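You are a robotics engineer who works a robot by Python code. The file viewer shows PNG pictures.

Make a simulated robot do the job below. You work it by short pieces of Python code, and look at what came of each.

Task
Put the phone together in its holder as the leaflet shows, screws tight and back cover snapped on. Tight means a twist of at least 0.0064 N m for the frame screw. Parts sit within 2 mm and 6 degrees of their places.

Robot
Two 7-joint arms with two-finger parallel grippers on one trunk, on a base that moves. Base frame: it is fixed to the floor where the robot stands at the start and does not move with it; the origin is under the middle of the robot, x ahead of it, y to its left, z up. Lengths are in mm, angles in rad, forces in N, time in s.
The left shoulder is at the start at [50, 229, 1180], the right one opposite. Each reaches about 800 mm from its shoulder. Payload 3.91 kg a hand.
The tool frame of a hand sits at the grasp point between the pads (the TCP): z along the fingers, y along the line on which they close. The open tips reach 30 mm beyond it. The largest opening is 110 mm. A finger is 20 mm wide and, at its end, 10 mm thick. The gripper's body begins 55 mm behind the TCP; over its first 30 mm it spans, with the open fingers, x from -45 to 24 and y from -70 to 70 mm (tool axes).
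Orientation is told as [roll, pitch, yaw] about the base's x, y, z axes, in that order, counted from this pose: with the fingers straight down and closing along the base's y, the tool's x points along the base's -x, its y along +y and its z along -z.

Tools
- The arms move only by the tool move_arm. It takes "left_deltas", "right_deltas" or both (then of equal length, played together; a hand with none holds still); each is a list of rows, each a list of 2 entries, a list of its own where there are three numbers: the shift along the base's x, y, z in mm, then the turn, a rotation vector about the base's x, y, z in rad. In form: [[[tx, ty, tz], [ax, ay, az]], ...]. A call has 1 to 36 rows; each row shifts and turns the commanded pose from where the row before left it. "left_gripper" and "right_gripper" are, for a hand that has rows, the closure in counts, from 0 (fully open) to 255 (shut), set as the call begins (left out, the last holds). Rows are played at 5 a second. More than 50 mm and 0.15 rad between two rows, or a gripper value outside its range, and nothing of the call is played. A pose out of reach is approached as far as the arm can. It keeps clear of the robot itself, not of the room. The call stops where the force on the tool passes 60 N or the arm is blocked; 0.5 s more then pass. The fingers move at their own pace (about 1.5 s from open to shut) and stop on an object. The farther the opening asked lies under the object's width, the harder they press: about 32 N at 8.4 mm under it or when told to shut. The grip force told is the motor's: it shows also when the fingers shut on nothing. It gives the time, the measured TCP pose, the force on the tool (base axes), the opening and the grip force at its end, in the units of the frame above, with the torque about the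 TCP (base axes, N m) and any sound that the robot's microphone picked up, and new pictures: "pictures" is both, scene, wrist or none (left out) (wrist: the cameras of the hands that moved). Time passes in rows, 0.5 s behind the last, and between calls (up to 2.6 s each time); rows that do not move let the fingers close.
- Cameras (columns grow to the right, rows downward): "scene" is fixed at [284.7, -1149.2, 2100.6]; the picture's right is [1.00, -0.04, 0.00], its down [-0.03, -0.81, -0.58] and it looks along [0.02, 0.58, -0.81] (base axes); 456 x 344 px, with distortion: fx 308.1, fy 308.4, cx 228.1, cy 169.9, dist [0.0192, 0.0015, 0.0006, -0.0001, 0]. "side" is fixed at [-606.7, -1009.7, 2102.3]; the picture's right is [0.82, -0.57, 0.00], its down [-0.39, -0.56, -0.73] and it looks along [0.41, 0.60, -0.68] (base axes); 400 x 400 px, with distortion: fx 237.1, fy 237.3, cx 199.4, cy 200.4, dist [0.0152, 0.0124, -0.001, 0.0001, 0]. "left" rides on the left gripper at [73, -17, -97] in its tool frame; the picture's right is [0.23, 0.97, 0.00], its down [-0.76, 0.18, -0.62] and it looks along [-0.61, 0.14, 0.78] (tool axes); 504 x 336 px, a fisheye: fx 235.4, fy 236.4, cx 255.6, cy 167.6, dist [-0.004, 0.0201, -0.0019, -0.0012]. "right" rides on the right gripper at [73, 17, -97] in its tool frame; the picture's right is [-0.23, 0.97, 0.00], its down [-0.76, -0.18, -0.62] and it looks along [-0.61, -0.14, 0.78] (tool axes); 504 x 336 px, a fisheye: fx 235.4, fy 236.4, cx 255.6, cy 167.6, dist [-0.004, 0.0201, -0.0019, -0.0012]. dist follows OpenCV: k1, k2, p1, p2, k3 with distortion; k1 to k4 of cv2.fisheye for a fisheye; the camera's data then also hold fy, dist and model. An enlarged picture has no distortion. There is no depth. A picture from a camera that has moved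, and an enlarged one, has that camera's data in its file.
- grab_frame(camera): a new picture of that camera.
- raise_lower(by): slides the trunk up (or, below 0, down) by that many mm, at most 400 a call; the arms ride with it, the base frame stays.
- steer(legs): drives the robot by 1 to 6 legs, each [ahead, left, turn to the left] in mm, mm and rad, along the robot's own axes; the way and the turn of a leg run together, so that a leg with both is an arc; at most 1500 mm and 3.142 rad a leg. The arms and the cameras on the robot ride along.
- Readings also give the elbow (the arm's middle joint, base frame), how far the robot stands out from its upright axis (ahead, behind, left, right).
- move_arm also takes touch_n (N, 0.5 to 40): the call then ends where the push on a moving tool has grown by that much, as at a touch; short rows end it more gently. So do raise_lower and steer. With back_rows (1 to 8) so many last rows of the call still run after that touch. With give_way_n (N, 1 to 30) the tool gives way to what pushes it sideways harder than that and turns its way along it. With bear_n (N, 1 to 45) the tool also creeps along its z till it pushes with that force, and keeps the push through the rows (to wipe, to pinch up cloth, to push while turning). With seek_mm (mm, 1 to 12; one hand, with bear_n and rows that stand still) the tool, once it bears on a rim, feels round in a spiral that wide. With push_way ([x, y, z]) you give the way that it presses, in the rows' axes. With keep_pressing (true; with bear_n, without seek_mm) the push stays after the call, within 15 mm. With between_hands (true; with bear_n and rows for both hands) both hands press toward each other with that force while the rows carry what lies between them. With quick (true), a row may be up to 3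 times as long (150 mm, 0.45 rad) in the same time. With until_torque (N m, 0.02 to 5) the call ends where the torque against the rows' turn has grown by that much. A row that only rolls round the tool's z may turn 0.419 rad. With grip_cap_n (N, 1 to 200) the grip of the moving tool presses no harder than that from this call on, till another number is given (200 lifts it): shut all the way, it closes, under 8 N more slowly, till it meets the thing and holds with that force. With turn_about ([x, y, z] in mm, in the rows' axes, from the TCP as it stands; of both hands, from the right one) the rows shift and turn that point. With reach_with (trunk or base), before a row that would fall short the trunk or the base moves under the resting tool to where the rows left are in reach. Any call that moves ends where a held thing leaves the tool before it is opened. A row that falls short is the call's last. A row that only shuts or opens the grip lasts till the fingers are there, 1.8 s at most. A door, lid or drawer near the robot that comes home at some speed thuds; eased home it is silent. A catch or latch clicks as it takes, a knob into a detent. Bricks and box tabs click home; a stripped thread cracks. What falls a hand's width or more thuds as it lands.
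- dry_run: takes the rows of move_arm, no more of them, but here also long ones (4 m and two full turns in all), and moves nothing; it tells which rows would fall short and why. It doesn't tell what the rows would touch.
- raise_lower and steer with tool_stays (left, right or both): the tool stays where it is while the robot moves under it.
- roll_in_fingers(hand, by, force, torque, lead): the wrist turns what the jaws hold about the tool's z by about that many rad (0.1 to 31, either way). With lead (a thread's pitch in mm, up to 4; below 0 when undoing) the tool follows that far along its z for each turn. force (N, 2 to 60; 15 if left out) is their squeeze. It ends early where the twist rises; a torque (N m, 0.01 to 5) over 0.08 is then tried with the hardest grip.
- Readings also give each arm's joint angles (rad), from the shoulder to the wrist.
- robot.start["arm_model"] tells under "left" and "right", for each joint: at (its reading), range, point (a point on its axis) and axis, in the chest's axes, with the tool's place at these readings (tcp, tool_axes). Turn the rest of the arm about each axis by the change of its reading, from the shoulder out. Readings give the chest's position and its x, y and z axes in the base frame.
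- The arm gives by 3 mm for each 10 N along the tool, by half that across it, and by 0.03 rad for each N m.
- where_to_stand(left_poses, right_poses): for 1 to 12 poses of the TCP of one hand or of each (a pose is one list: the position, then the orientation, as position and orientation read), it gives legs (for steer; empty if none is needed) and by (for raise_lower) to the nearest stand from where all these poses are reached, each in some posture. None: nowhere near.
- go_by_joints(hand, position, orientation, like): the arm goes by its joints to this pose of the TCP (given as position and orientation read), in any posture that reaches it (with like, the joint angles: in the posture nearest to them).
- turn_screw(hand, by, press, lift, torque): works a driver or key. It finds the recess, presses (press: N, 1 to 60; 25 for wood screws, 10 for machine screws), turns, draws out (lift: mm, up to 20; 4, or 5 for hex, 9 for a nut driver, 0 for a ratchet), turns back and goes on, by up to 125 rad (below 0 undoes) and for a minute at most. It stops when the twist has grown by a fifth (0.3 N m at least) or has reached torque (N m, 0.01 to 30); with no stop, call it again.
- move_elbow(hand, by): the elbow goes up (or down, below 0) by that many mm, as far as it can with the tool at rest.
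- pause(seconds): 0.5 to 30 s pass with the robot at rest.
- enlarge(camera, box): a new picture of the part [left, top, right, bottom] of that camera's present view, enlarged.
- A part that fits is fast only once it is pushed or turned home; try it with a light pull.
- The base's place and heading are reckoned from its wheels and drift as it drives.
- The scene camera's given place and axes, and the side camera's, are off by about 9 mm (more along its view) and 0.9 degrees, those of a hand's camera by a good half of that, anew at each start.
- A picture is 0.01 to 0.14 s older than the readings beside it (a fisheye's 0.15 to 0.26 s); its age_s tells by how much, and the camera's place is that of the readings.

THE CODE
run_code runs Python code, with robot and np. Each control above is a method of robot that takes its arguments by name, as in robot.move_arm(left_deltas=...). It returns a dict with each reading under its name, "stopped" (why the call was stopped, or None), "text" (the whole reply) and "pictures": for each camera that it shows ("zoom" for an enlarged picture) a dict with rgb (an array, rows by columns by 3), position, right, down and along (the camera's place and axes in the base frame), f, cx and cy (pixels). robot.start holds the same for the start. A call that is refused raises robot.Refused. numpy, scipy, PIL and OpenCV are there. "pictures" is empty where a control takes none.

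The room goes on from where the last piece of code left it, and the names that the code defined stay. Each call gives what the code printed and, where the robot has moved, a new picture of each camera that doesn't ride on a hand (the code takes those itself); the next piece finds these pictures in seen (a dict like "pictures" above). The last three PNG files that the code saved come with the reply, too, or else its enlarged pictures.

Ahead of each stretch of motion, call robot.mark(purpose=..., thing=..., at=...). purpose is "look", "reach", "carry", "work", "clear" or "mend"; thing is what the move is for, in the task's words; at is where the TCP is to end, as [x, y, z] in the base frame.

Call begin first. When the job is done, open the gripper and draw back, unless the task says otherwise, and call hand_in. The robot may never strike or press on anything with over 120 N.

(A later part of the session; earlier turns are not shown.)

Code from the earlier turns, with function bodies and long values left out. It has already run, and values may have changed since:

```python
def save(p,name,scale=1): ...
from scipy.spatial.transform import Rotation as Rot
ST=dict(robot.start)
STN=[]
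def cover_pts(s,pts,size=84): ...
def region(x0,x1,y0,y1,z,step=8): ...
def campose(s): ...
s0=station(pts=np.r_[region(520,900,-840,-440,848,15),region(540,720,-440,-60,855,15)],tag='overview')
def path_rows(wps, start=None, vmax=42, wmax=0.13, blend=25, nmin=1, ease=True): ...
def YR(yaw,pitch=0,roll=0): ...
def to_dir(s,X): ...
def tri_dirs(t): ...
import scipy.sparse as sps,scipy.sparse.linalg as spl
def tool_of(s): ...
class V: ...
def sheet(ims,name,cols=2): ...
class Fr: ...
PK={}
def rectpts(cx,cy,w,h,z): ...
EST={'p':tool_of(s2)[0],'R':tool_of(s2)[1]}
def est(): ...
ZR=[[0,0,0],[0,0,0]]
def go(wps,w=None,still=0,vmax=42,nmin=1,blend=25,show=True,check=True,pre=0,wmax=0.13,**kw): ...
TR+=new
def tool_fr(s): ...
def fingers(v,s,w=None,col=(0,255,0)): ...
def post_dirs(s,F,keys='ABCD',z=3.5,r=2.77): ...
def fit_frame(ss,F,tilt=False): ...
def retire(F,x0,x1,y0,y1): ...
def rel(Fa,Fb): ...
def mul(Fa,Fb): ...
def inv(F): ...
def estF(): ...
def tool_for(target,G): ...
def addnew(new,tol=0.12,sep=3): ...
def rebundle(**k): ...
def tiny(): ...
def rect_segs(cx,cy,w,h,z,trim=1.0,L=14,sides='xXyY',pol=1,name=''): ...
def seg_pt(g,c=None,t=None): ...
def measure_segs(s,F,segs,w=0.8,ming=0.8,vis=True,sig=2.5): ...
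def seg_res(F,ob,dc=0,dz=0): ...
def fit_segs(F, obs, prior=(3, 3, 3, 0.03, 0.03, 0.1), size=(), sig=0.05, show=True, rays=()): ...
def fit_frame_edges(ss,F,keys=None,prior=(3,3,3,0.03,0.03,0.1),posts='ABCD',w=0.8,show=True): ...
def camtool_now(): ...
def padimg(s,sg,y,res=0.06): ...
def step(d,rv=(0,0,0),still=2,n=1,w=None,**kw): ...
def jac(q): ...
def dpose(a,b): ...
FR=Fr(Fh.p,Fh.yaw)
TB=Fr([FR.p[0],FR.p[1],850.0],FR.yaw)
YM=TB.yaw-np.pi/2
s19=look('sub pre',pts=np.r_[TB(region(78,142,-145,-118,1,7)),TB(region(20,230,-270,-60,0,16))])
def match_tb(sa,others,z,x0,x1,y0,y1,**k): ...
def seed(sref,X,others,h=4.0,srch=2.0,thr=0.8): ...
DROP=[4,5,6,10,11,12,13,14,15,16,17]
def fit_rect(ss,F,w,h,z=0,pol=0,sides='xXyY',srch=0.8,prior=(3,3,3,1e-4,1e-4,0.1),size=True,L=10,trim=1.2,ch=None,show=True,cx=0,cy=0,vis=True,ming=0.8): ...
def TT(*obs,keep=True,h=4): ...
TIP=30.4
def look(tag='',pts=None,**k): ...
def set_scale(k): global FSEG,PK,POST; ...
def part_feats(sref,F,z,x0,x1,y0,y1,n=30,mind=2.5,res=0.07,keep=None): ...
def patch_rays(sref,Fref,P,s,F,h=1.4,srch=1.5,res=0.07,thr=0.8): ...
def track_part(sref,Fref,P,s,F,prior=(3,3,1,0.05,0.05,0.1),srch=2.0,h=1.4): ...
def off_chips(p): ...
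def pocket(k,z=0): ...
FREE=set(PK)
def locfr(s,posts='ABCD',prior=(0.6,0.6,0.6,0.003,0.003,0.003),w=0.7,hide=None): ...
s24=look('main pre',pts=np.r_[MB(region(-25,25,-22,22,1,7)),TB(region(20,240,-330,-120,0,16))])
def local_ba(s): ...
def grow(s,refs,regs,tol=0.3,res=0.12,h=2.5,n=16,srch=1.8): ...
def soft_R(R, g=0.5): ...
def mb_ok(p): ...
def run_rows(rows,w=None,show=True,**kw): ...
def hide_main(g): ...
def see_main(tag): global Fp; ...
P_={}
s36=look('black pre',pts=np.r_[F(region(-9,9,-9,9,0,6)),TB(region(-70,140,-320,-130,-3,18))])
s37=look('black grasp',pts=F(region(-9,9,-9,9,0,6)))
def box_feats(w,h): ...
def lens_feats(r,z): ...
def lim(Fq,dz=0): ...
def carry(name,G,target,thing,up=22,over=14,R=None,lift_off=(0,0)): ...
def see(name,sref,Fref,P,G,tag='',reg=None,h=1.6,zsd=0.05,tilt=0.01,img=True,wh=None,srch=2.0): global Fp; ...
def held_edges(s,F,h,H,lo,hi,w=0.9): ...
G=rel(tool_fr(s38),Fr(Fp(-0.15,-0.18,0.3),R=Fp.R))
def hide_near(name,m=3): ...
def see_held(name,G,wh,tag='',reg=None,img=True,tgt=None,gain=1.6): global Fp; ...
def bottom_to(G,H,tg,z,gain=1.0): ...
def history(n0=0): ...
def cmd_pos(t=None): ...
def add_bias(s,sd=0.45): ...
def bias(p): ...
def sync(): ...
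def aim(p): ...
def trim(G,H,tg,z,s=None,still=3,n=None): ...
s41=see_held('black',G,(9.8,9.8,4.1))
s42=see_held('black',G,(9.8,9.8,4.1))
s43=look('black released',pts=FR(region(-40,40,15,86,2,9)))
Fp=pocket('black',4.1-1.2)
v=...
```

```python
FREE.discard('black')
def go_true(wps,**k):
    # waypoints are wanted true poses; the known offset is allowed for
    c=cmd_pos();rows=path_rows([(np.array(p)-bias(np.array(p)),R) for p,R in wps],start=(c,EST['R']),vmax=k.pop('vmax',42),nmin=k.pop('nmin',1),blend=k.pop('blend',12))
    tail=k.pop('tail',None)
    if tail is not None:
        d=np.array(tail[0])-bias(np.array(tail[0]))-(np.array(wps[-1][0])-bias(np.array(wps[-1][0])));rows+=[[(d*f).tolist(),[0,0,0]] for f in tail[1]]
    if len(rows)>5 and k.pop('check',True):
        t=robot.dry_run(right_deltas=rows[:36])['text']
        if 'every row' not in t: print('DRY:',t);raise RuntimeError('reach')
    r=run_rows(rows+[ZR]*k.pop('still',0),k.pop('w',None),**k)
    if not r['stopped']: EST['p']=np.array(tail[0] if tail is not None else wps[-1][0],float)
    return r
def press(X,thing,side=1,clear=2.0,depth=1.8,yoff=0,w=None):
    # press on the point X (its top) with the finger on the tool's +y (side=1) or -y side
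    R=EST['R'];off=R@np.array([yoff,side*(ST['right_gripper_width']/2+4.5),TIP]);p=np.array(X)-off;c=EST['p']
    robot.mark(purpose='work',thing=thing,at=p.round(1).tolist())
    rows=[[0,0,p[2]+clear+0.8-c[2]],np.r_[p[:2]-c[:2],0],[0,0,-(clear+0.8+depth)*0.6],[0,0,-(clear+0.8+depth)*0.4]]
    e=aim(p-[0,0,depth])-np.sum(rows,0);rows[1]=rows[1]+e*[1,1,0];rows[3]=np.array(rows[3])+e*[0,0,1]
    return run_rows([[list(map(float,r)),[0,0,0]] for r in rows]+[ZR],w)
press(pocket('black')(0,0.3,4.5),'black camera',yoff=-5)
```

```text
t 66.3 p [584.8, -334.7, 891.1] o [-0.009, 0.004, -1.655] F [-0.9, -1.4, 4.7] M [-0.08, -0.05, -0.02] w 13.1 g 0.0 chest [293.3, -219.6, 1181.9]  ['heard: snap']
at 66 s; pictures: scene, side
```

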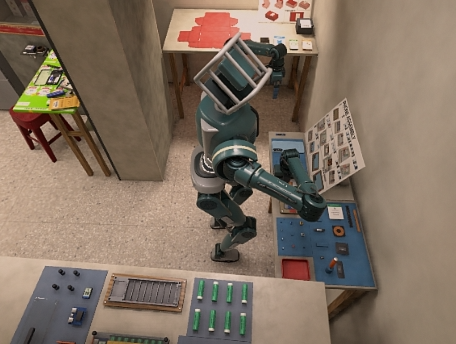

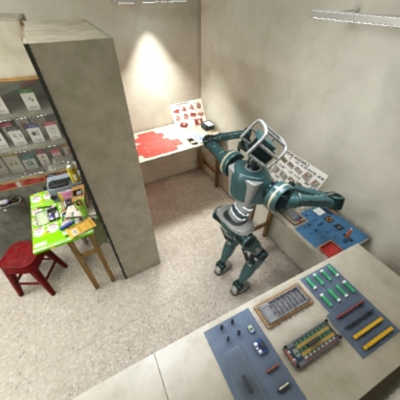

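```python
def reach(tip_pt,R,w,thing,up=18,over=12,still=3,mid=None):
    p=np.array(tip_pt)-R@[0,0,TIP];c=est();robot.mark(purpose='reach',thing=thing,at=p.round(1).tolist())
    zt=max(c[0][2]+up,p[2]+over+8)
    wps=[(np.r_[c[0][:2],zt],c[1])]+(mid or [])+[(np.r_[p[:2],zt-3],R),(p+[0,0,over],R)]
    return go_true(wps,tail=(p,[0.45,0.35,0.2]),still=still,w=w)
def carry(G,H,tg,z,thing,R=None,up=24,over=9,still=3,mid=None):
    c=est()
    if R is None: R=soft_R(tool_for(tg,G)[1])
    p=tg(0,0,z)-mul(Fr([0,0,0],R=R),G)(0,0,-H);robot.mark(purpose='carry',thing=thing,at=(p-[0,0,z+1]).round(1).tolist())
    zt=max(c[0][2]+up,p[2]+over+6)
    wps=[(np.r_[c[0][:2],zt],c[1])]+(mid or [])+[(np.r_[p[:2],max(zt-5,p[2]+over+4)],R),(p+[0,0,over],R)]
    return go_true(wps,tail=(p,[0.4,0.3,0.2,0.1]),still=still)
sync();EST['p'][2]+=1.5
F=Fr(P_['silver'][0].p,TB.yaw)
reach(F(0,2,-2.5),YR(YM),18,'silver camera')
s44=look('silver grasp',pts=np.r_[F(region(-9,9,-9,9,0,6)),TB(region(-70,140,-280,-110,-3,20))]);add_bias(s44)
F,w,h=fit_rect([s0,s24,s36,s44],F,11.73,11.73,L=5,srch=0.5);print(rel(TB,F),w,h,'tips',F.inv(tool_fr(s44)(0,0,TIP)))
v=V(s44,F(0,0,0),14,800,gain=1.3).line(F(rectpts(0,0,w,h,0))).line(F(rectpts(0,0,w,h,-4.8)),(0,255,255));sheet([v],'b.png')
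```

```text
t 69.2 p [636.9, -586.8, 882.0] o [0.0, 0.001, -1.655] F [0.1, -0.3, 0.0] M [-0.07, -0.02, 0.02] w 18.0 g 0.1 chest [293.8, -219.5, 1181.7]  
st 44 lm 16/25 inl 15 med 0.98 e [ 1.56 -0.74 -1.36  0.25  1.94  1.02] sd [0.06 0.06 0.08 1.02 0.77 0.32] 
   tool [ 636.81 -589.52  880.  ] [-0.003 -0.    -1.657]
   vs expected [0.52 0.36 0.1  0.07 3.43 0.28]
  n 26 0 med res 0.046 out 5 sd [0.02 0.02 0.05] [0.1 0.1 5.7] dsize [ 0.02 -0.05]
Fr([  35.65 -206.18    1.76], yaw 0.0008, up [ 0. -0.]) 11.79 11.57 tips [ 0.435  2.323 -2.47 ]
at 69 s; pictures: scene, side, b.png
```

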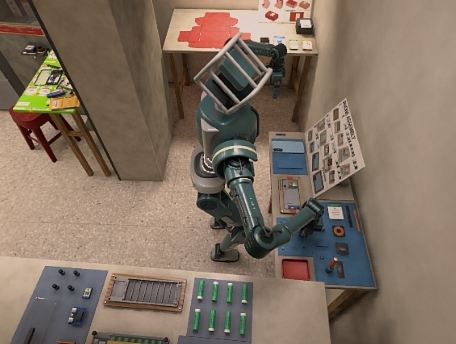

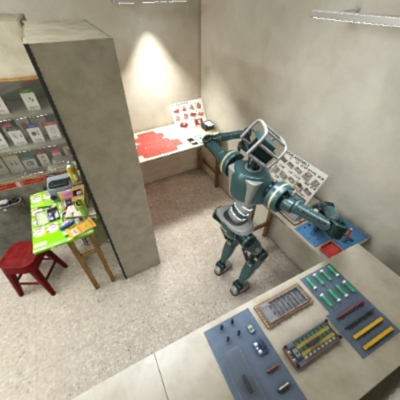

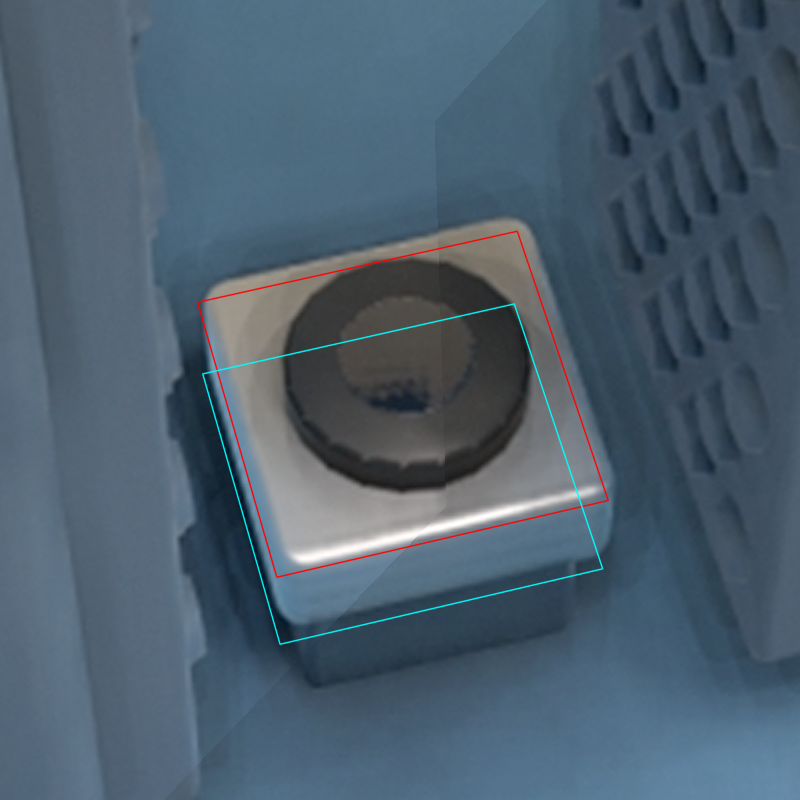

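```python
def ba2(free,sobs=0.0004,sp=1.0,sr=0.003,show=True):
    ts=[]
    for t in TR:
        for i in [i for i in t if i in DROP]: t.pop(i)
        if len(t)>1 and any(i in free for i in t): ts.append(t)
    ids=sorted({i for t in ts for i in t});ix={i:k for k,i in enumerate(ids)};fr=[i for i in ids if i in free];fx=np.array([fr.index(i) if i in free else -1 for i in ids])
    C=np.array([campose(STN[i])[0] for i in ids]);R=np.array([campose(STN[i])[1] for i in ids]);C0=C.copy();R0_=R.copy()
    X=np.array([tri_dirs(t) for t in ts]);si=np.array([ix[i] for t in ts for i in t]);pi=np.array([k for k,t in enumerate(ts) for i in t]);D=np.array([d for t in ts for d in t.values()])
    e1=np.cross(D,[0.3,1,0.1]);e1/=np.linalg.norm(e1,axis=1,keepdims=True);e2=np.cross(D,e1);n=len(fr);m=len(ts);No=len(si)
    for it in range(25):
        d=X[pi]-C[si];L=np.linalg.norm(d,axis=1);u=d/L[:,None];E=np.stack([np.einsum('nij,nj->ni',R[si],e1),np.einsum('nij,nj->ni',R[si],e2)],1)
        r=np.einsum('nkj,nj->nk',E,u)/sobs;W=1/np.sqrt(1+(r**2).sum(1)/3)
        JX=E/L[:,None,None]/sobs*W[:,None,None];JR=np.cross(E,u[:,None,:])/sobs*W[:,None,None]
        ro=np.arange(2*No).reshape(No,2);rows=[np.repeat(ro.ravel(),3)];cols=[(6*n+3*pi[:,None,None]+np.arange(3)+np.zeros((1,2,1),int)).ravel()];vals=[JX.ravel()]
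        k=fx[si]>=0
        for Jb,o in((-JX,0),(JR,3)):
            rows.append(np.repeat(ro[k].ravel(),3));cols.append((6*fx[si][k][:,None,None]+o+np.arange(3)+np.zeros((1,2,1),int)).ravel());vals.append(Jb[k].ravel())
        J=sps.csr_matrix((np.concatenate(vals),(np.concatenate(rows),np.concatenate(cols))),shape=(2*No,6*n+3*m))
        pw=np.r_[np.tile([1/sp]*3+[1/sr]*3,n),np.full(3*m,1e-3)];pe=np.r_[np.concatenate([np.r_[C[ix[i]]-C0[ix[i]],Rot.from_matrix(R[ix[i]]@R0_[ix[i]].T).as_rotvec()] for i in fr]),np.zeros(3*m)]
        st=-spl.spsolve((J.T@J+sps.diags(pw**2)).tocsc(),J.T@(r*W[:,None]).ravel()+pw**2*pe)
        X+=st[6*n:].reshape(m,3)
        for j,i in enumerate(fr): C[ix[i]]+=st[6*j:6*j+3];R[ix[i]]=Rot.from_rotvec(st[6*j+3:6*j+6]).as_matrix()@R[ix[i]]
        if np.abs(st[:6*n]).max()<1e-3: break
    rr=np.linalg.norm(r,axis=1)
    for i in fr:
        a=tool_of(STN[i])[0];STN[i]['Cb']=C[ix[i]].copy();STN[i]['Rb']=R[ix[i]].copy()
        if show: print('  st',i,'n',(si==ix[i]).sum(),'med',np.median(rr[si==ix[i]]).round(2),'moved',(tool_of(STN[i])[0]-a).round(2))
    q=0
    for k,t in enumerate(ts):
        for i,e in zip(list(t),rr[pi==k]):
            if e>5 and len(t)>2: t.pop(i);q+=1
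    return q
for t in TR:
    if 44 in t: X=tri_dirs(t);print(TB.inv(X).round(1),list(t),round(np.linalg.norm(to_dir(s44,X)-t[44])/0.0005,1))
save(s44['full'],'a.png',2)
```

```text
[ 101.3 -178.3    1.4] [0, 1, 24, 25, 44] 0.3
[ 121.4 -178.3    1.4] [0, 1, 44] 0.7
[  41.3 -145.1    2.6] [0, 1, 19, 20, 21, 22, 23, 44] 2.9
[ 183.2 -257.6   -0.1] [0, 1, 24, 25, 36, 37, 44] 0.6
[ 193.  -261.3    0.1] [0, 1, 24, 25, 36, 37, 44] 0.9
[ 210.6 -271.5    0.3] [0, 1, 24, 25, 36, 37, 44] 0.5
[ 211.5 -259.6    0.2] [0, 1, 24, 25, 36, 37, 44] 0.4
[ 190.  -173.3   -1.1] [19, 0, 1, 20, 21, 22, 23, 24, 25, 44] 2.1
[ 206.  -197.    -1.2] [19, 0, 1, 20, 21, 22, 23, 24, 25, 44] 0.4
[ 206.2 -173.    -1. ] [19, 0, 1, 20, 21, 22, 23, 24, 25, 44] 1.2
[ 100.3 -184.3    2. ] [19, 0, 1, 44] 1.7
[ -75.3 -121.    -9.3] [0, 19, 2, 20, 21, 44] 0.1
[ 213.  -171.5   -1.1] [24, 19, 44] 1.0
[ 192.7 -265.6    0.2] [24, 0, 25, 36, 37, 44] 0.8
[ 201.8 -261.4    0.3] [24, 0, 25, 36, 37, 44] 0.4
at 69 s; pictures: a.png
```

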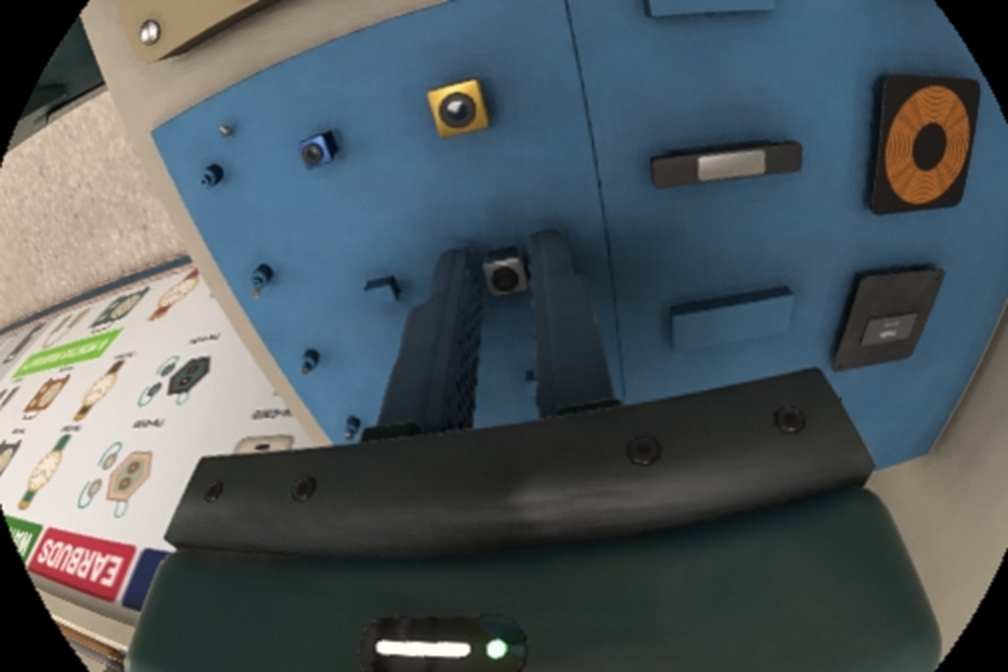

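```python
import inspect
v=V(s44,F(0,0,-2),22,900,gain=1.5).line(F(rectpts(0,0,11.73,11.73,0))).line(F(rectpts(0,0,11.73,11.73,-4.7)),(0,255,255))
sheet([v],'a.png')
```

```text
at 69 s; pictures: a.png
```

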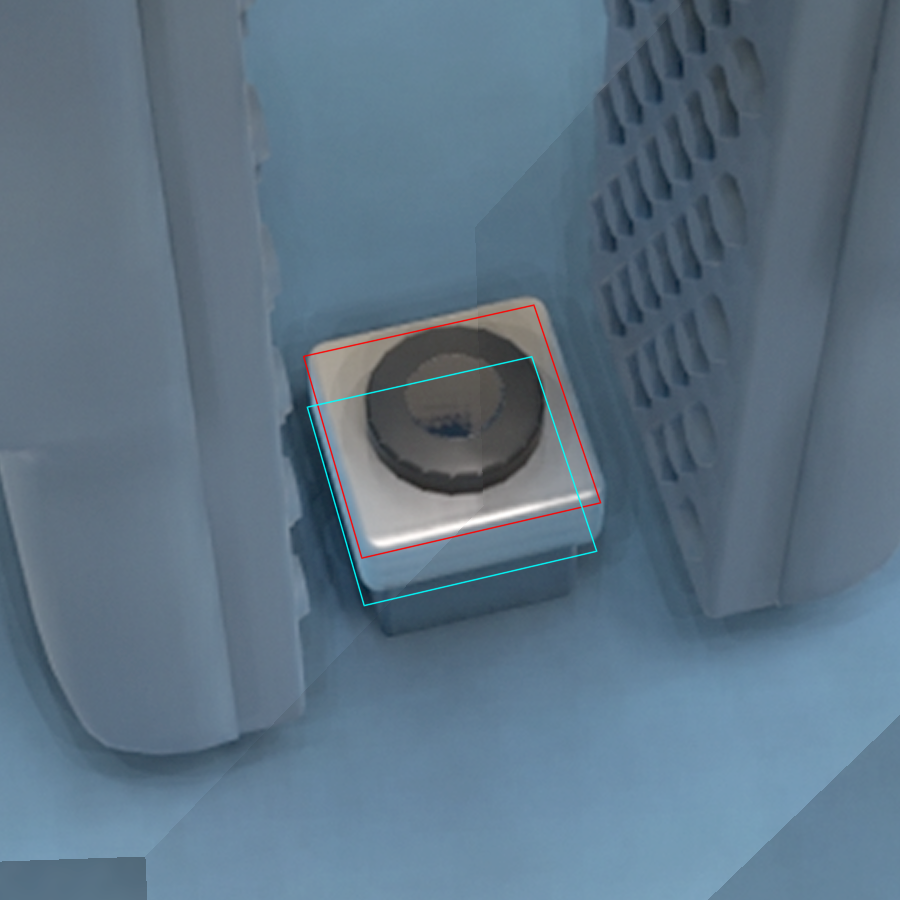

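```python
for s in STN:
    if s['cam']=='right': print(s['id'],s['tag'],TB.inv(tool_of(s)[0]).round(1),len(s['tiles']),sum(1 for t in TR if s['id'] in t and len(t)>1),'DROP' if s['id'] in DROP else '')
im=V(s44,TB(20,-190,-5),130,1000,gain=1.3)
for t in TR:
    if s44['id'] in t and len(t)>1: im.dot(tri_dirs(t))
sheet([im],'a.png')
```

```text
0 overview [  13.2 -188.9  235. ] 23 220 
1 leaflet [ 65.5  79.7 194.9] 20 157 
2 frame hover [ 14.2 173.6 101.1] 16 66 
3 frame pre [  9.  182.1  31.6] 16 40 
4 frame grasp [  9.8 183.9  27.7] 9 0 DROP
5 frame gripped [ 11.3 183.8  26. ] 9 0 DROP
6 same, no time [ 11.3 183.8  26. ] 6 0 DROP
7 after pause [ 11.2 183.7  26.2] 6 23 
8 frame over holder [ 2.7 -4.8 36.8] 14 29 
9 frame low [ 0.5 -1.9 34.6] 13 23 
10 frame eased [ 0.4 -1.1 34.6] 12 0 DROP
11 frame aligned [ 0.5 -2.3 35.3] 12 0 DROP
12 frame aligned [-0.3 -2.4 34.9] 11 0 DROP
13 frame rest [-0.3 -2.4 35. ] 11 0 DROP
14 frame aligned [-0.4 -2.3 34.9] 11 0 DROP
15 frame aligned [ 0.2 -1.4 34.8] 12 0 DROP
16 frame aligned [ 0.3 -1.5 35.6] 12 0 DROP
17 frame aligned [-0.3 -2.3 34.9] 12 0 DROP
18 frame released [-0.5 -2.1 34.9] 11 23 
19 sub pre [ 106.9 -140.8   38.9] 19 34 
20 sub grasp [ 103.1 -140.3   31.5] 10 29 
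21 sub gripped [ 102.9 -141.6   31.5] 10 25 
22 sub over [ -0.8 -84.6  43. ] 9 11 
23 sub in [  0.  -85.2  36.9] 10 11 
24 main pre [ 119.8 -234.    35.6] 15 34 
25 main grasp [ 120.3 -235.5   30.4] 8 27 
26 main over [13.  56.7 44.1] 11 19 
27 main in [14.  58.2 37.7] 10 18 
28 main in [13.7 58.3 37.8] 9 18 
29 main released [12.5 58.1 37.4] 10 17 
30 main eased [12.4 58.2 39.4] 10 16 
31 main regrip [13.5 57.2 37.3] 10 17 
32 main regrip [14.6 57.7 38. ] 10 17 
33 main slid [13.7 56.8 39.1] 10 18 
34 main pressed [13.8 56.3 37.3] 10 19 
35 main released [14.1 55.9 40.8] 10 19 
36 black pre [  37.3 -259.2   35.9] 14 18 
37 black grasp [  34.9 -255.6   28.5] 6 18 
38 black over [-27.4  51.6  39.9] 9 17 
39 black  [-27.9  45.8  39.7] 9 19 
40 black  [-26.6  47.7  38.8] 9 17 
41 black  [-27.9  47.7  37.7] 9 16 
42 black  [-26.5  47.6  37.7] 9 17 
43 black released [-26.5  47.5  37.7] 10 16 
44 silver grasp [  36.2 -203.9   29.7] 16 15
at 69 s; pictures: a.png
```

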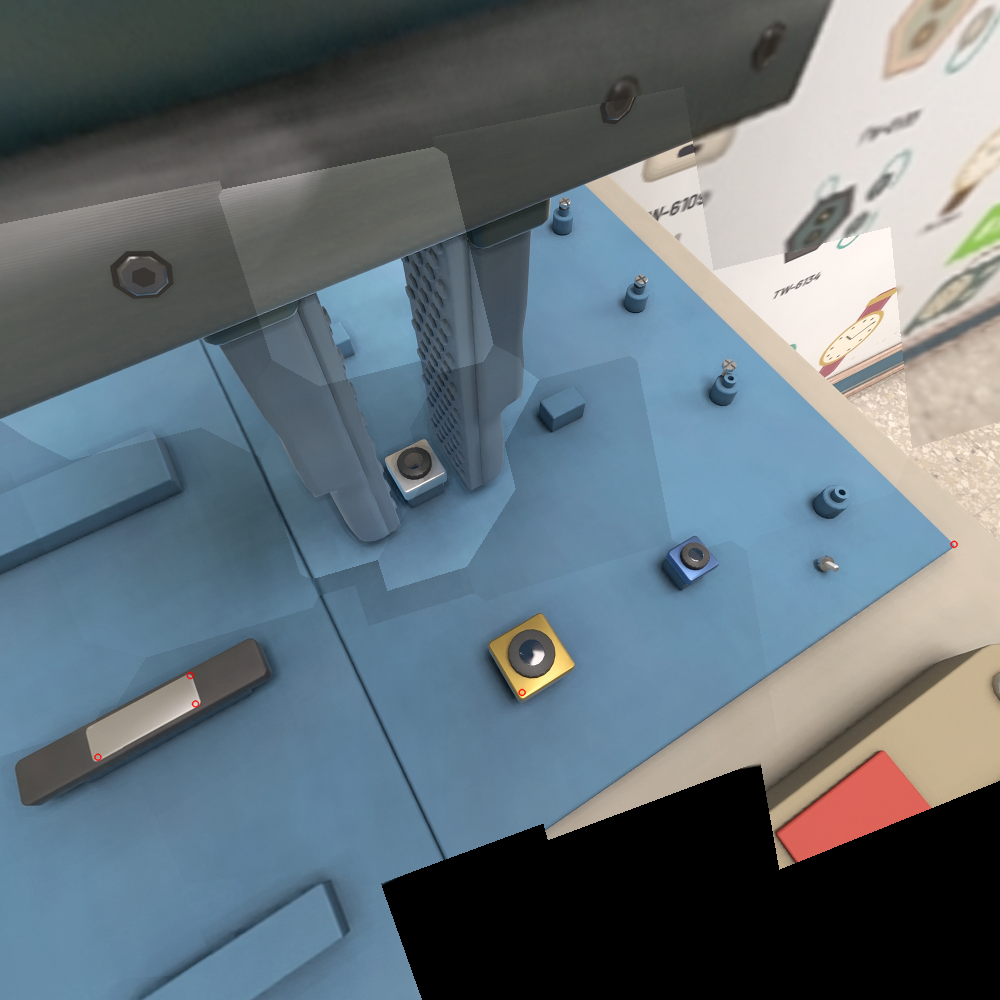

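```python
pts={'stand':(-10,-206,-3.1),'s1':(-54,-146,0),'s2':(-54,-188,0),'s3':(-54,-230,0),'s4':(-54,-272,0),'front':(-9.7,-150.9,0),'gold':(35.4,-150.7,3),'lying':(-42,-135,-8)}
cover_pts(s44,[TB(*p)+o for p in pts.values() for o in([6,6,0],[-6,6,0],[6,-6,0],[-6,-6,0])])
vs={}
for k,p in pts.items():
    for s in (s44,s36,s37,s24,s0):
        vs[k,s['id']]=V(s,TB(*p),9,300,gain=1.5)
sheet([vs[k,i] for k in list(pts)[:4] for i in(44,36,37,24,0)],'a.png',5)
sheet([vs[k,i] for k in list(pts)[4:] for i in(44,36,37,24,0)],'b.png',5)
```

```text
at 69 s; pictures: a.png, b.png
```

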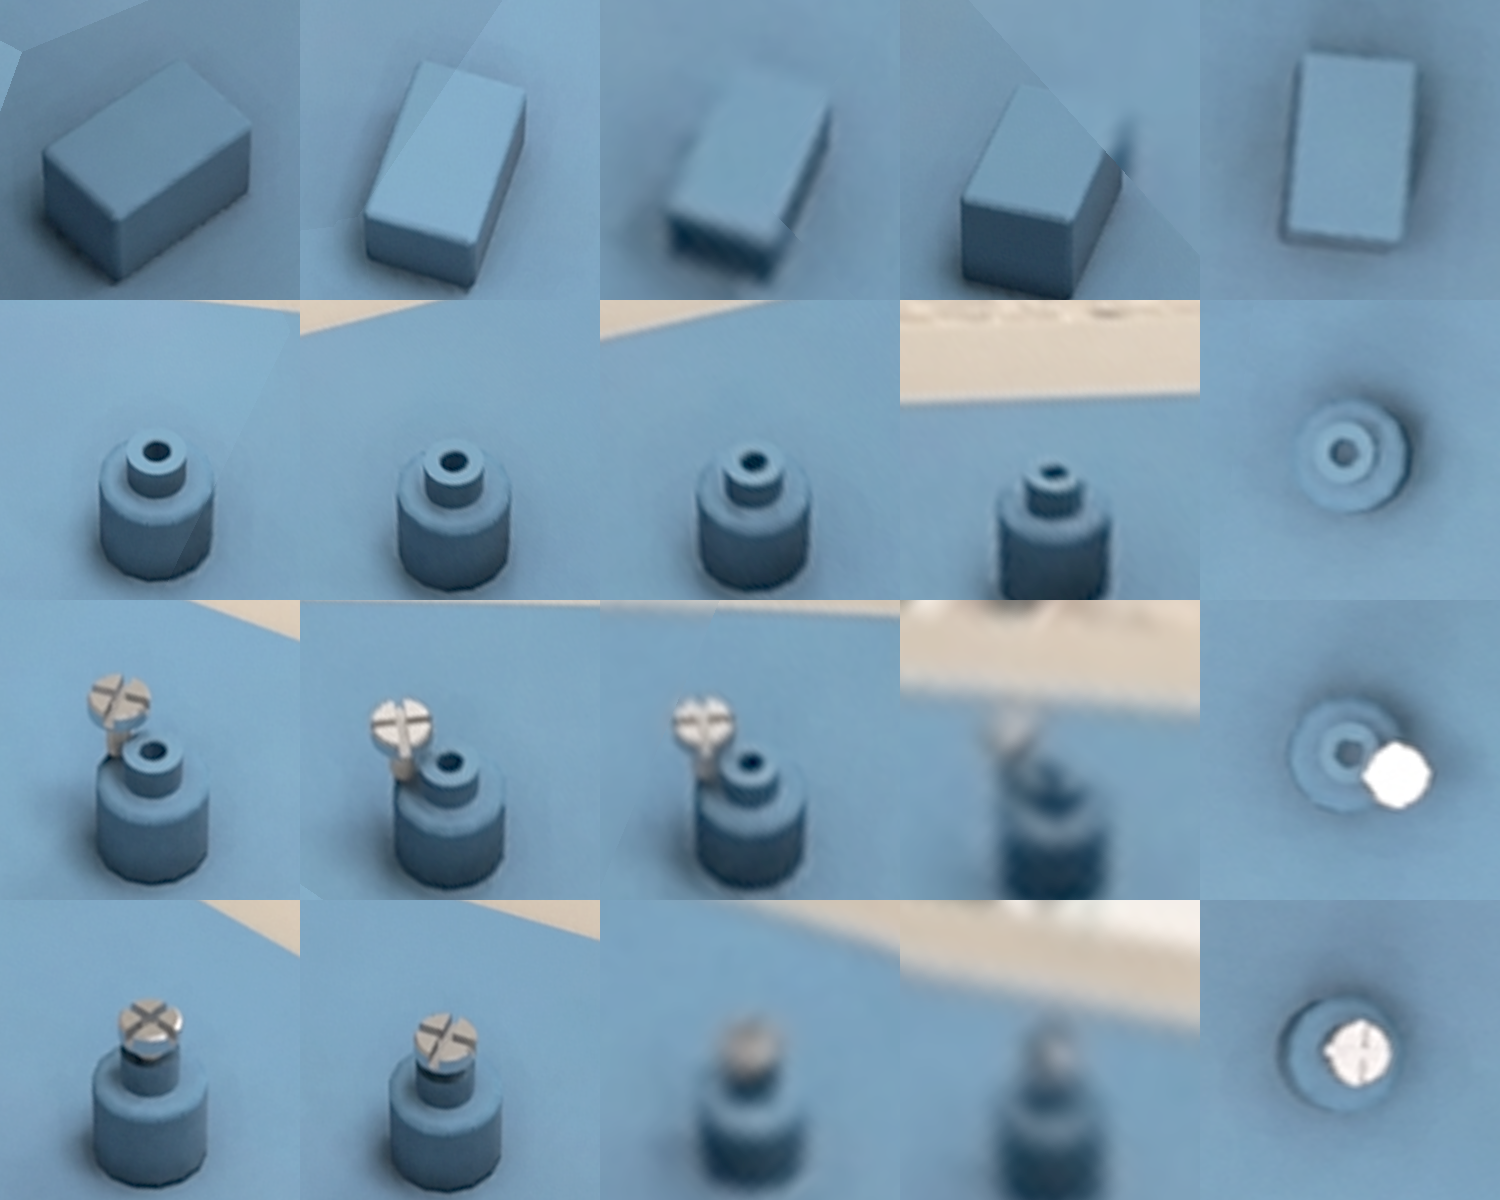

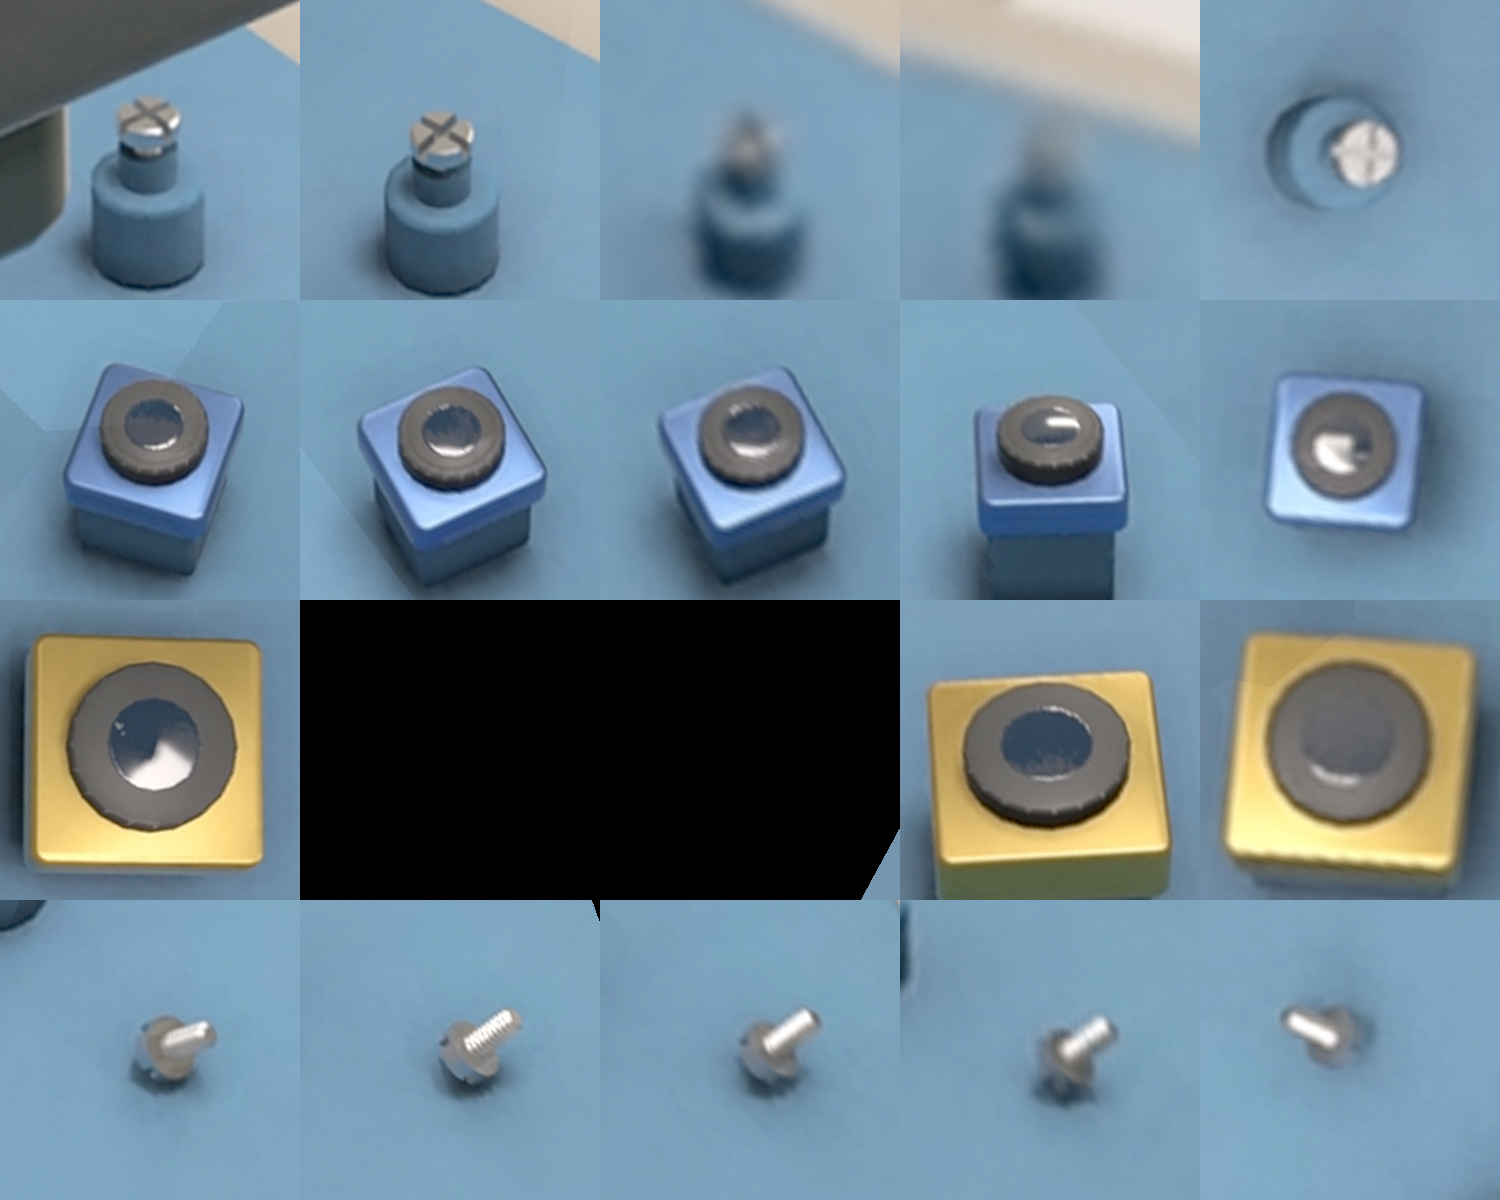

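```python
def lm(k,obs,h=3): return TT(*[(vs[k,i],u%300,v%300) for i,(u,v) in obs.items()],h=h)
lm('s1',{44:(156.5,451),36:(453.5,461),37:(754,462),24:(1053,473),0:(1345,453)},h=2.2)
lm('s2',{44:(153,750),36:(450,762),37:(750,762)},h=1.6)
lm('s2',{44:(119,696),36:(401,721),37:(703,719)},h=1.8)
lm('s3',{44:(150,1017),36:(446,1036)},h=1.8)
lm('s4',{44:(148,115),36:(441,131)},h=1.8)
lm('front',{44:(152.5,425),36:(451.5,429.5),37:(752,430),24:(1052,427),0:(1343,450)},h=3)
lm('gold',{44:(154,744),24:(1046,744),0:(1348,742)},h=4)
lm('stand',{44:(119,219),24:(1072,220),36:(473,243)},h=2)
lm('stand',{44:(44,151),24:(962,199),36:(365,211)},h=2)
lm('stand',{44:(251,123),36:(526,90)},h=2)
print(ba2([19,20,21,24,25,36,37,44]));print(ba2([19,20,21,24,25,36,37,44]))
```

```text
pt [ -54.33 -145.68   -1.47] 0.66
pt [ -53.86 -187.94   -0.6 ] 0.54
pt [ -55.12 -190.88    1.6 ] 0.45
pt [ -53.43 -229.81    2.56] 0.46
pt [ -53.51 -271.97    2.4 ] 0.41
pt [ -10.04 -150.71    1.79] 0.4
pt [  35.49 -150.82    3.89] 0.22
pt [  -4.85 -202.97   -3.16] 0.49
pt [  -4.83 -209.77   -3.32] 0.46
pt [ -14.82 -202.62   -1.59] 0.29
  st 19 n 34 med 0.3 moved [-0.15 -0.19 -0.13]
  st 20 n 29 med 0.27 moved [-0.14 -0.2  -0.14]
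  st 21 n 25 med 0.27 moved [-0.11 -0.18 -0.14]
  st 24 n 39 med 0.32 moved [-0.08  0.14  0.33]
  st 25 n 27 med 0.27 moved [-0.1   0.14  0.33]
  st 36 n 27 med 0.21 moved [-0.05  0.06  0.35]
  st 37 n 22 med 0.2 moved [-0.04  0.02  0.33]
  st 44 n 25 med 0.55 moved [-0.   -0.09 -0.37]
3
  st 19 n 34 med 0.31 moved [-0.03 -0.03  0.02]
  st 20 n 29 med 0.27 moved [-0.03 -0.02  0.02]
  st 21 n 25 med 0.24 moved [-0.03 -0.02  0.02]
  st 24 n 39 med 0.32 moved [0.02 0.01 0.01]
  st 25 n 27 med 0.29 moved [0.02 0.01 0.02]
  st 36 n 27 med 0.23 moved [0.02 0.01 0.06]
  st 37 n 22 med 0.2 moved [0.02 0.01 0.07]
  st 44 n 25 med 0.61 moved [0.   0.   0.04]
1
at 69 s; pictures: none, as the robot has not moved
```

```python
EST['p'],EST['R']=tool_of(s44)
print(F,TB.inv(F.p))
vv=[V(s,F(0,0,-1),11,500,gain=1.5) for s in (s44,s24,s36,s0,s19,s37)]
F2,w_,h_=fit_rect([s44,s24,s0],F,11.73,11.73,sides='xXy',prior=(3,3,3,1e-4,1e-4,0.1));print(F2,w_,h_)
for v in vv: v.line(F2(rectpts(0,0,11.73,11.73,0))).line(F2(rectpts(0,0,11.73,11.73,-4.7)),(0,255,255))
sheet(vv,'a.png',3)
print(rel(tool_fr(s44),F2))
```

```text
Fr([ 636.08 -591.79  852.07], yaw -0.0851, up [ 0. -0.]) [  35.653 -206.183    1.76 ]
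  n 15 0 med res 0.026 out 1 sd [0.02 0.95 0.04] [0.1 0.1 7.6] dsize [0.   0.01]
Fr([ 635.94 -591.81  852.57], yaw -0.0802, up [-0. -0.]) 11.77 11.74
Fr([-2.29 -0.63 27.09], yaw 1.5652, up [ 0.001 -0.002])
at 69 s; pictures: a.png
```

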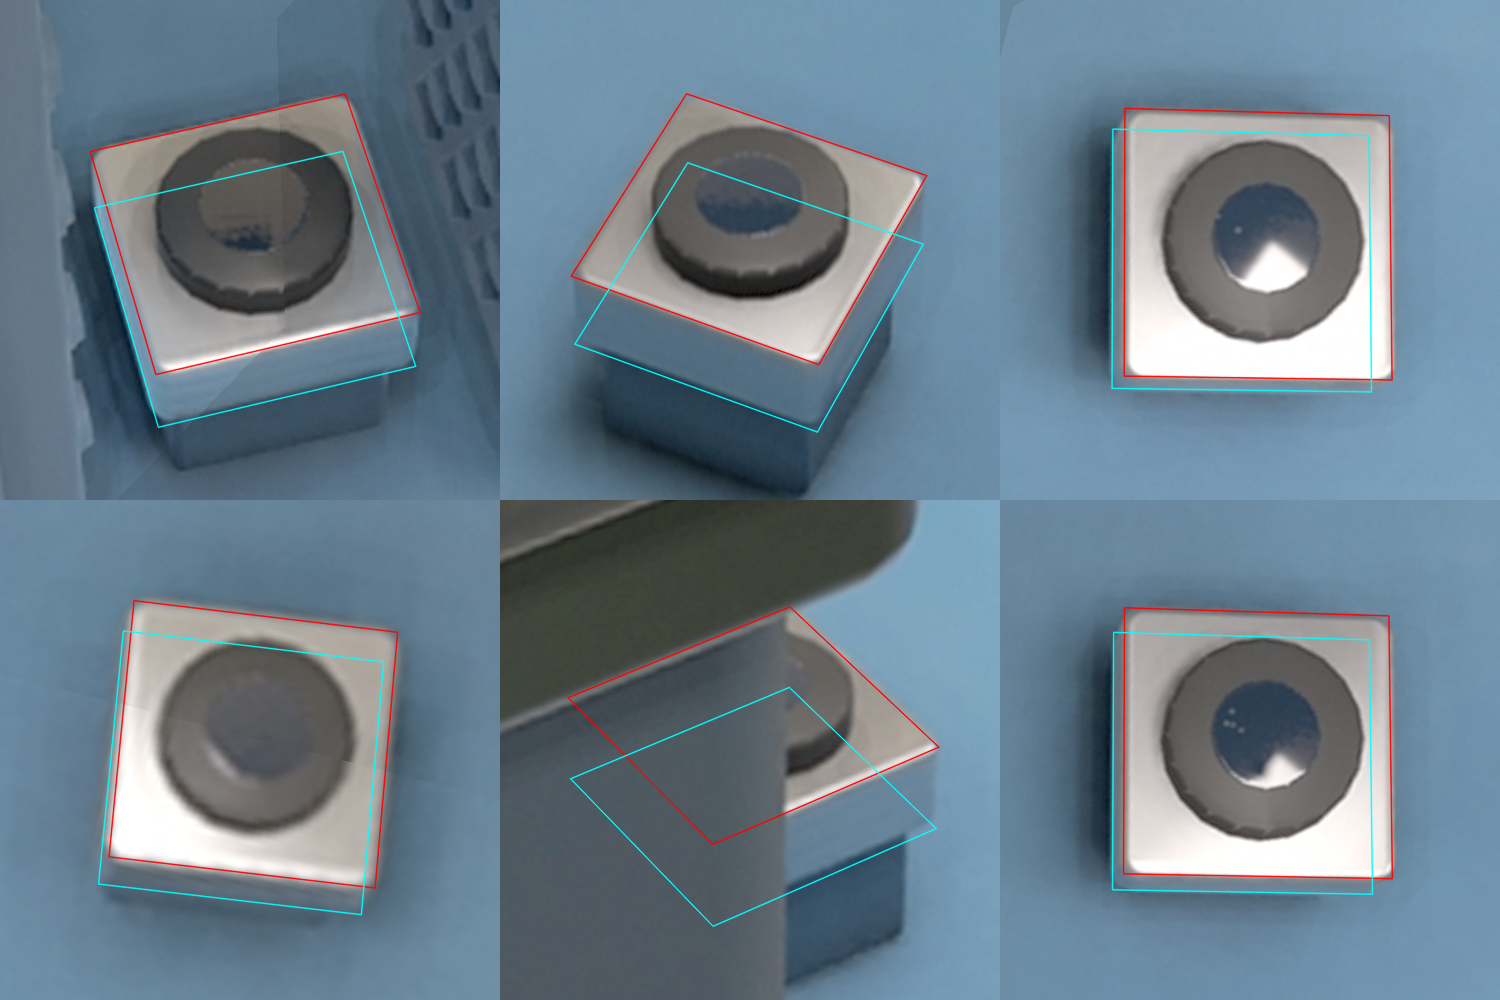

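```python
F=F2;P_['silver']=(F,11.77,11.74)
robot.mark(purpose='reach',thing='silver camera',at=EST['p'].round(1).tolist())
retire(F,-8,8,-8,8)
r=run_rows([ZR]*2,w=10.0)
s45=look('silver gripped',pts=F(region(-9,9,-9,9,0,6)))
G0=rel(tool_fr(s45),F);G0.p[1]=-0.1
Fp=mul(tool_fr(s45),G0)
v=V(s45,F(0,0,-1),14,800,gain=1.5).line(Fp(rectpts(0,0,11.75,11.75,0))).line(Fp(rectpts(0,0,11.75,11.75,-4.9)),(0,255,255))
sheet([v],'a.png');print(G0)
print(held_edges(s45,Fp,11.75,4.9,-5,0))
```

```text
t 70.0 p [636.7, -587.6, 882.2] o [0.002, 0.001, -1.655] F [-0.1, -0.8, 0.3] M [0.02, -0.05, 0.03] w 11.4 g 5.8 chest [293.9, -219.4, 1181.7]  
st 45 lm 24/32 inl 23 med 0.74 e [ 0.39 -0.88 -1.17  0.9  -0.82  0.67] sd [0.04 0.04 0.04 0.84 0.46 0.24] 
   tool [ 637.65 -589.74  880.08] [-0.001  0.001 -1.657]
   vs expected [ 0.84 -0.13  0.41 -0.   -0.85 -0.08]
Fr([-2.23 -0.1  27.5 ], yaw 1.5652, up [ 0.001 -0.001])
([(-5.91, 9.2), (-5.63, -2.1), (-5.25, -2.8)], [(5.59, 16.8), (5.95, -16.8)], [(5.58, -5.2)])
at 70 s; pictures: scene, side, a.png
```

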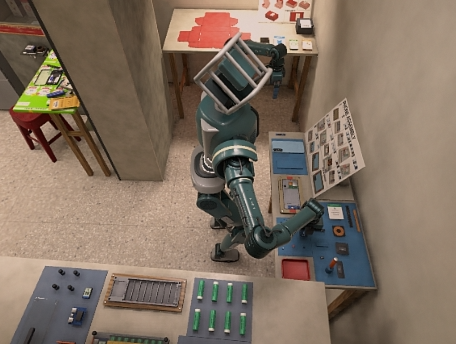

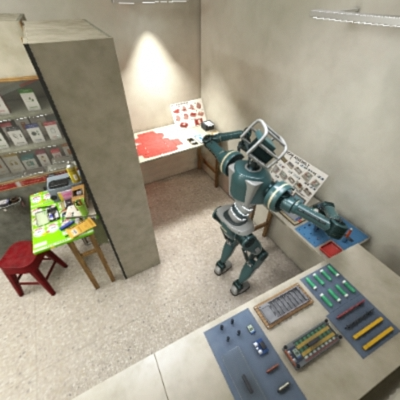

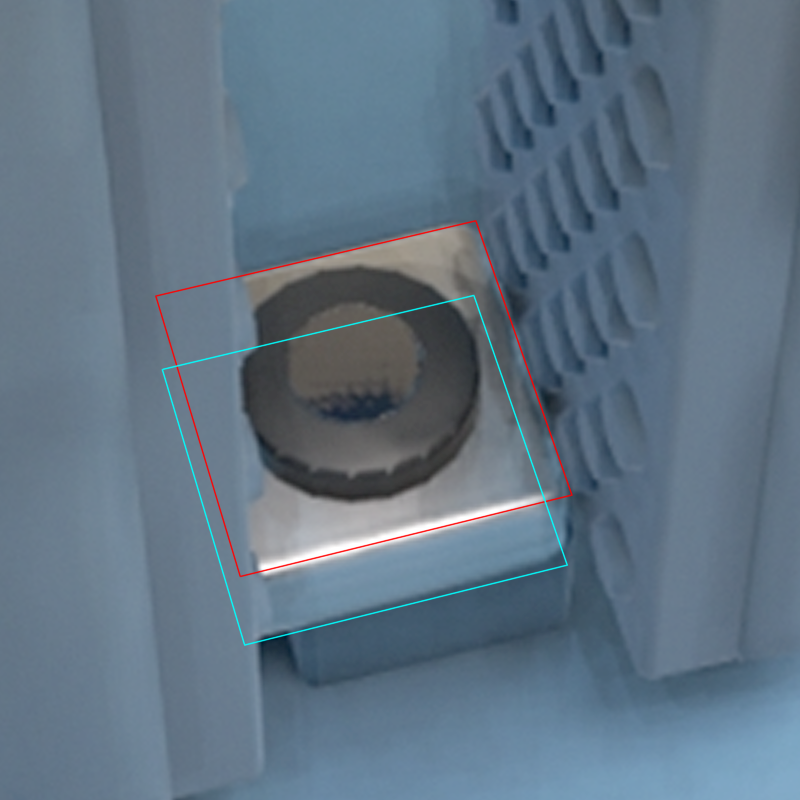

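```python
G=G0;add_bias(s45);sync()
tg=pocket('silver');H=4.9
r=carry(G,H,tg,2.2,'silver camera')
s46=see_held('silver',G,(11.75,11.75,H));add_bias(s46)
print(held_edges(s46,Fp,11.75,4.9,-5,0))
```

```text
t 73.1 p [597.2, -322.8, 892.3] o [0.0, 0.001, -1.655] F [0.2, 0.0, 0.5] M [-0.01, 0.0, -0.01] w 11.4 g 6.5 chest [293.8, -219.5, 1181.4]  
st 46 lm 17/22 inl 15 med 0.23 e [ 0.28  0.73 -0.94  2.07 -0.25  3.02] sd [0.07 0.07 0.12 1.26 1.07 0.48] 
   tool [ 596.67 -322.42  891.14] [-0.002  0.002 -1.656]
   vs expected [ 0.41  0.37 -0.02  0.96  1.23  0.79]
  n 24 1 med res 0.025 out 0 sd [0.04 0.05 0.09] [1.  1.1 0.5] dsize []
  frame fix Fr([ 0.06 -0.11 -0.  ], yaw 0.0007, up [0.    0.001])
PART vs place Fr([0.32 0.54 7.16], yaw 0.0055, up [ 0.001 -0.002]) bottom [0.32 0.55 2.26] tips [0.42 2.78 4.26]
([(-5.92, 11.8), (-5.63, -2.4), (-5.24, -2.4)], [(5.56, 9.0), (5.88, -6.3)], [(5.63, -6.0)])
at 73 s; pictures: scene, side, b.png
```

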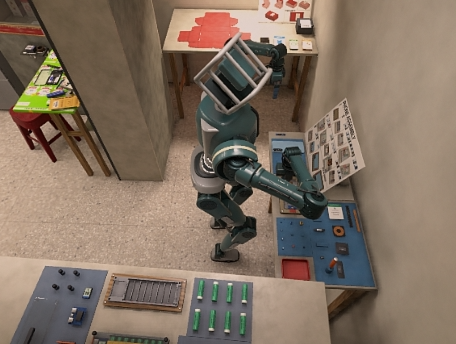

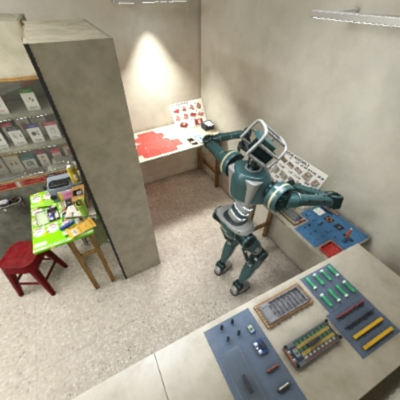

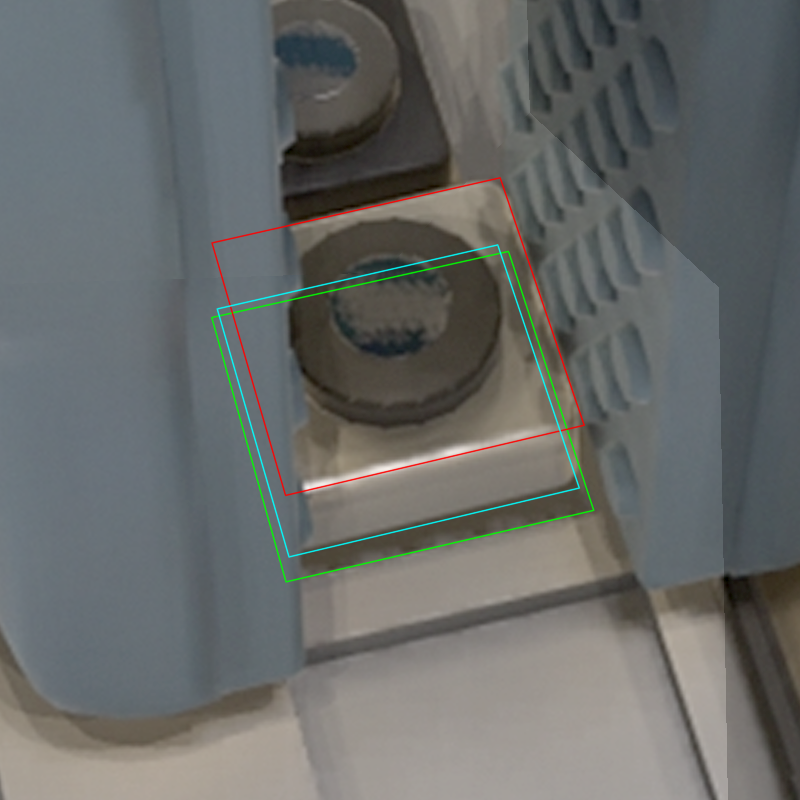

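```python
b=tg.inv(Fp(0,0,-H));d=tg.R@(np.array([0,0,0.1])-b);print(d,aim(EST['p']+d))
r=trim(G,H,tg,0.1)
s47=see_held('silver',G,(11.75,11.75,H));add_bias(s47)
```

```text
[-0.363 -0.522 -2.155] [-0.099 -0.223 -2.113]
trim [-0.1  -0.22 -2.11]
t 74.0 p [596.5, -323.1, 890.5] o [0.0, 0.001, -1.655] F [0.2, -0.4, 0.4] M [0.0, 0.0, 0.01] w 11.4 g 5.9 chest [293.9, -219.5, 1181.4]  
st 47 lm 16/21 inl 14 med 0.29 e [ 0.25  1.25 -0.42  2.02 -0.68  1.99] sd [0.07 0.07 0.13 1.25 1.11 0.49] 
   tool [ 596.72 -322.38  889.12] [-0.002  0.002 -1.656]
   vs expected [ 0.42  0.48  0.06 -0.88 -0.31  0.75]
  n 24 1 med res 0.021 out 0 sd [0.04 0.05 0.08] [1.  1.1 0.5] dsize []
  frame fix Fr([ 0.01 -0.11 -0.12], yaw 0.0002, up [0.001 0.   ])
PART vs place Fr([0.39 0.6  5.17], yaw 0.0061, up [-0.    -0.002]) bottom [0.39 0.61 0.27] tips [0.49 2.83 2.28]
at 74 s; pictures: scene, side, b.png
```

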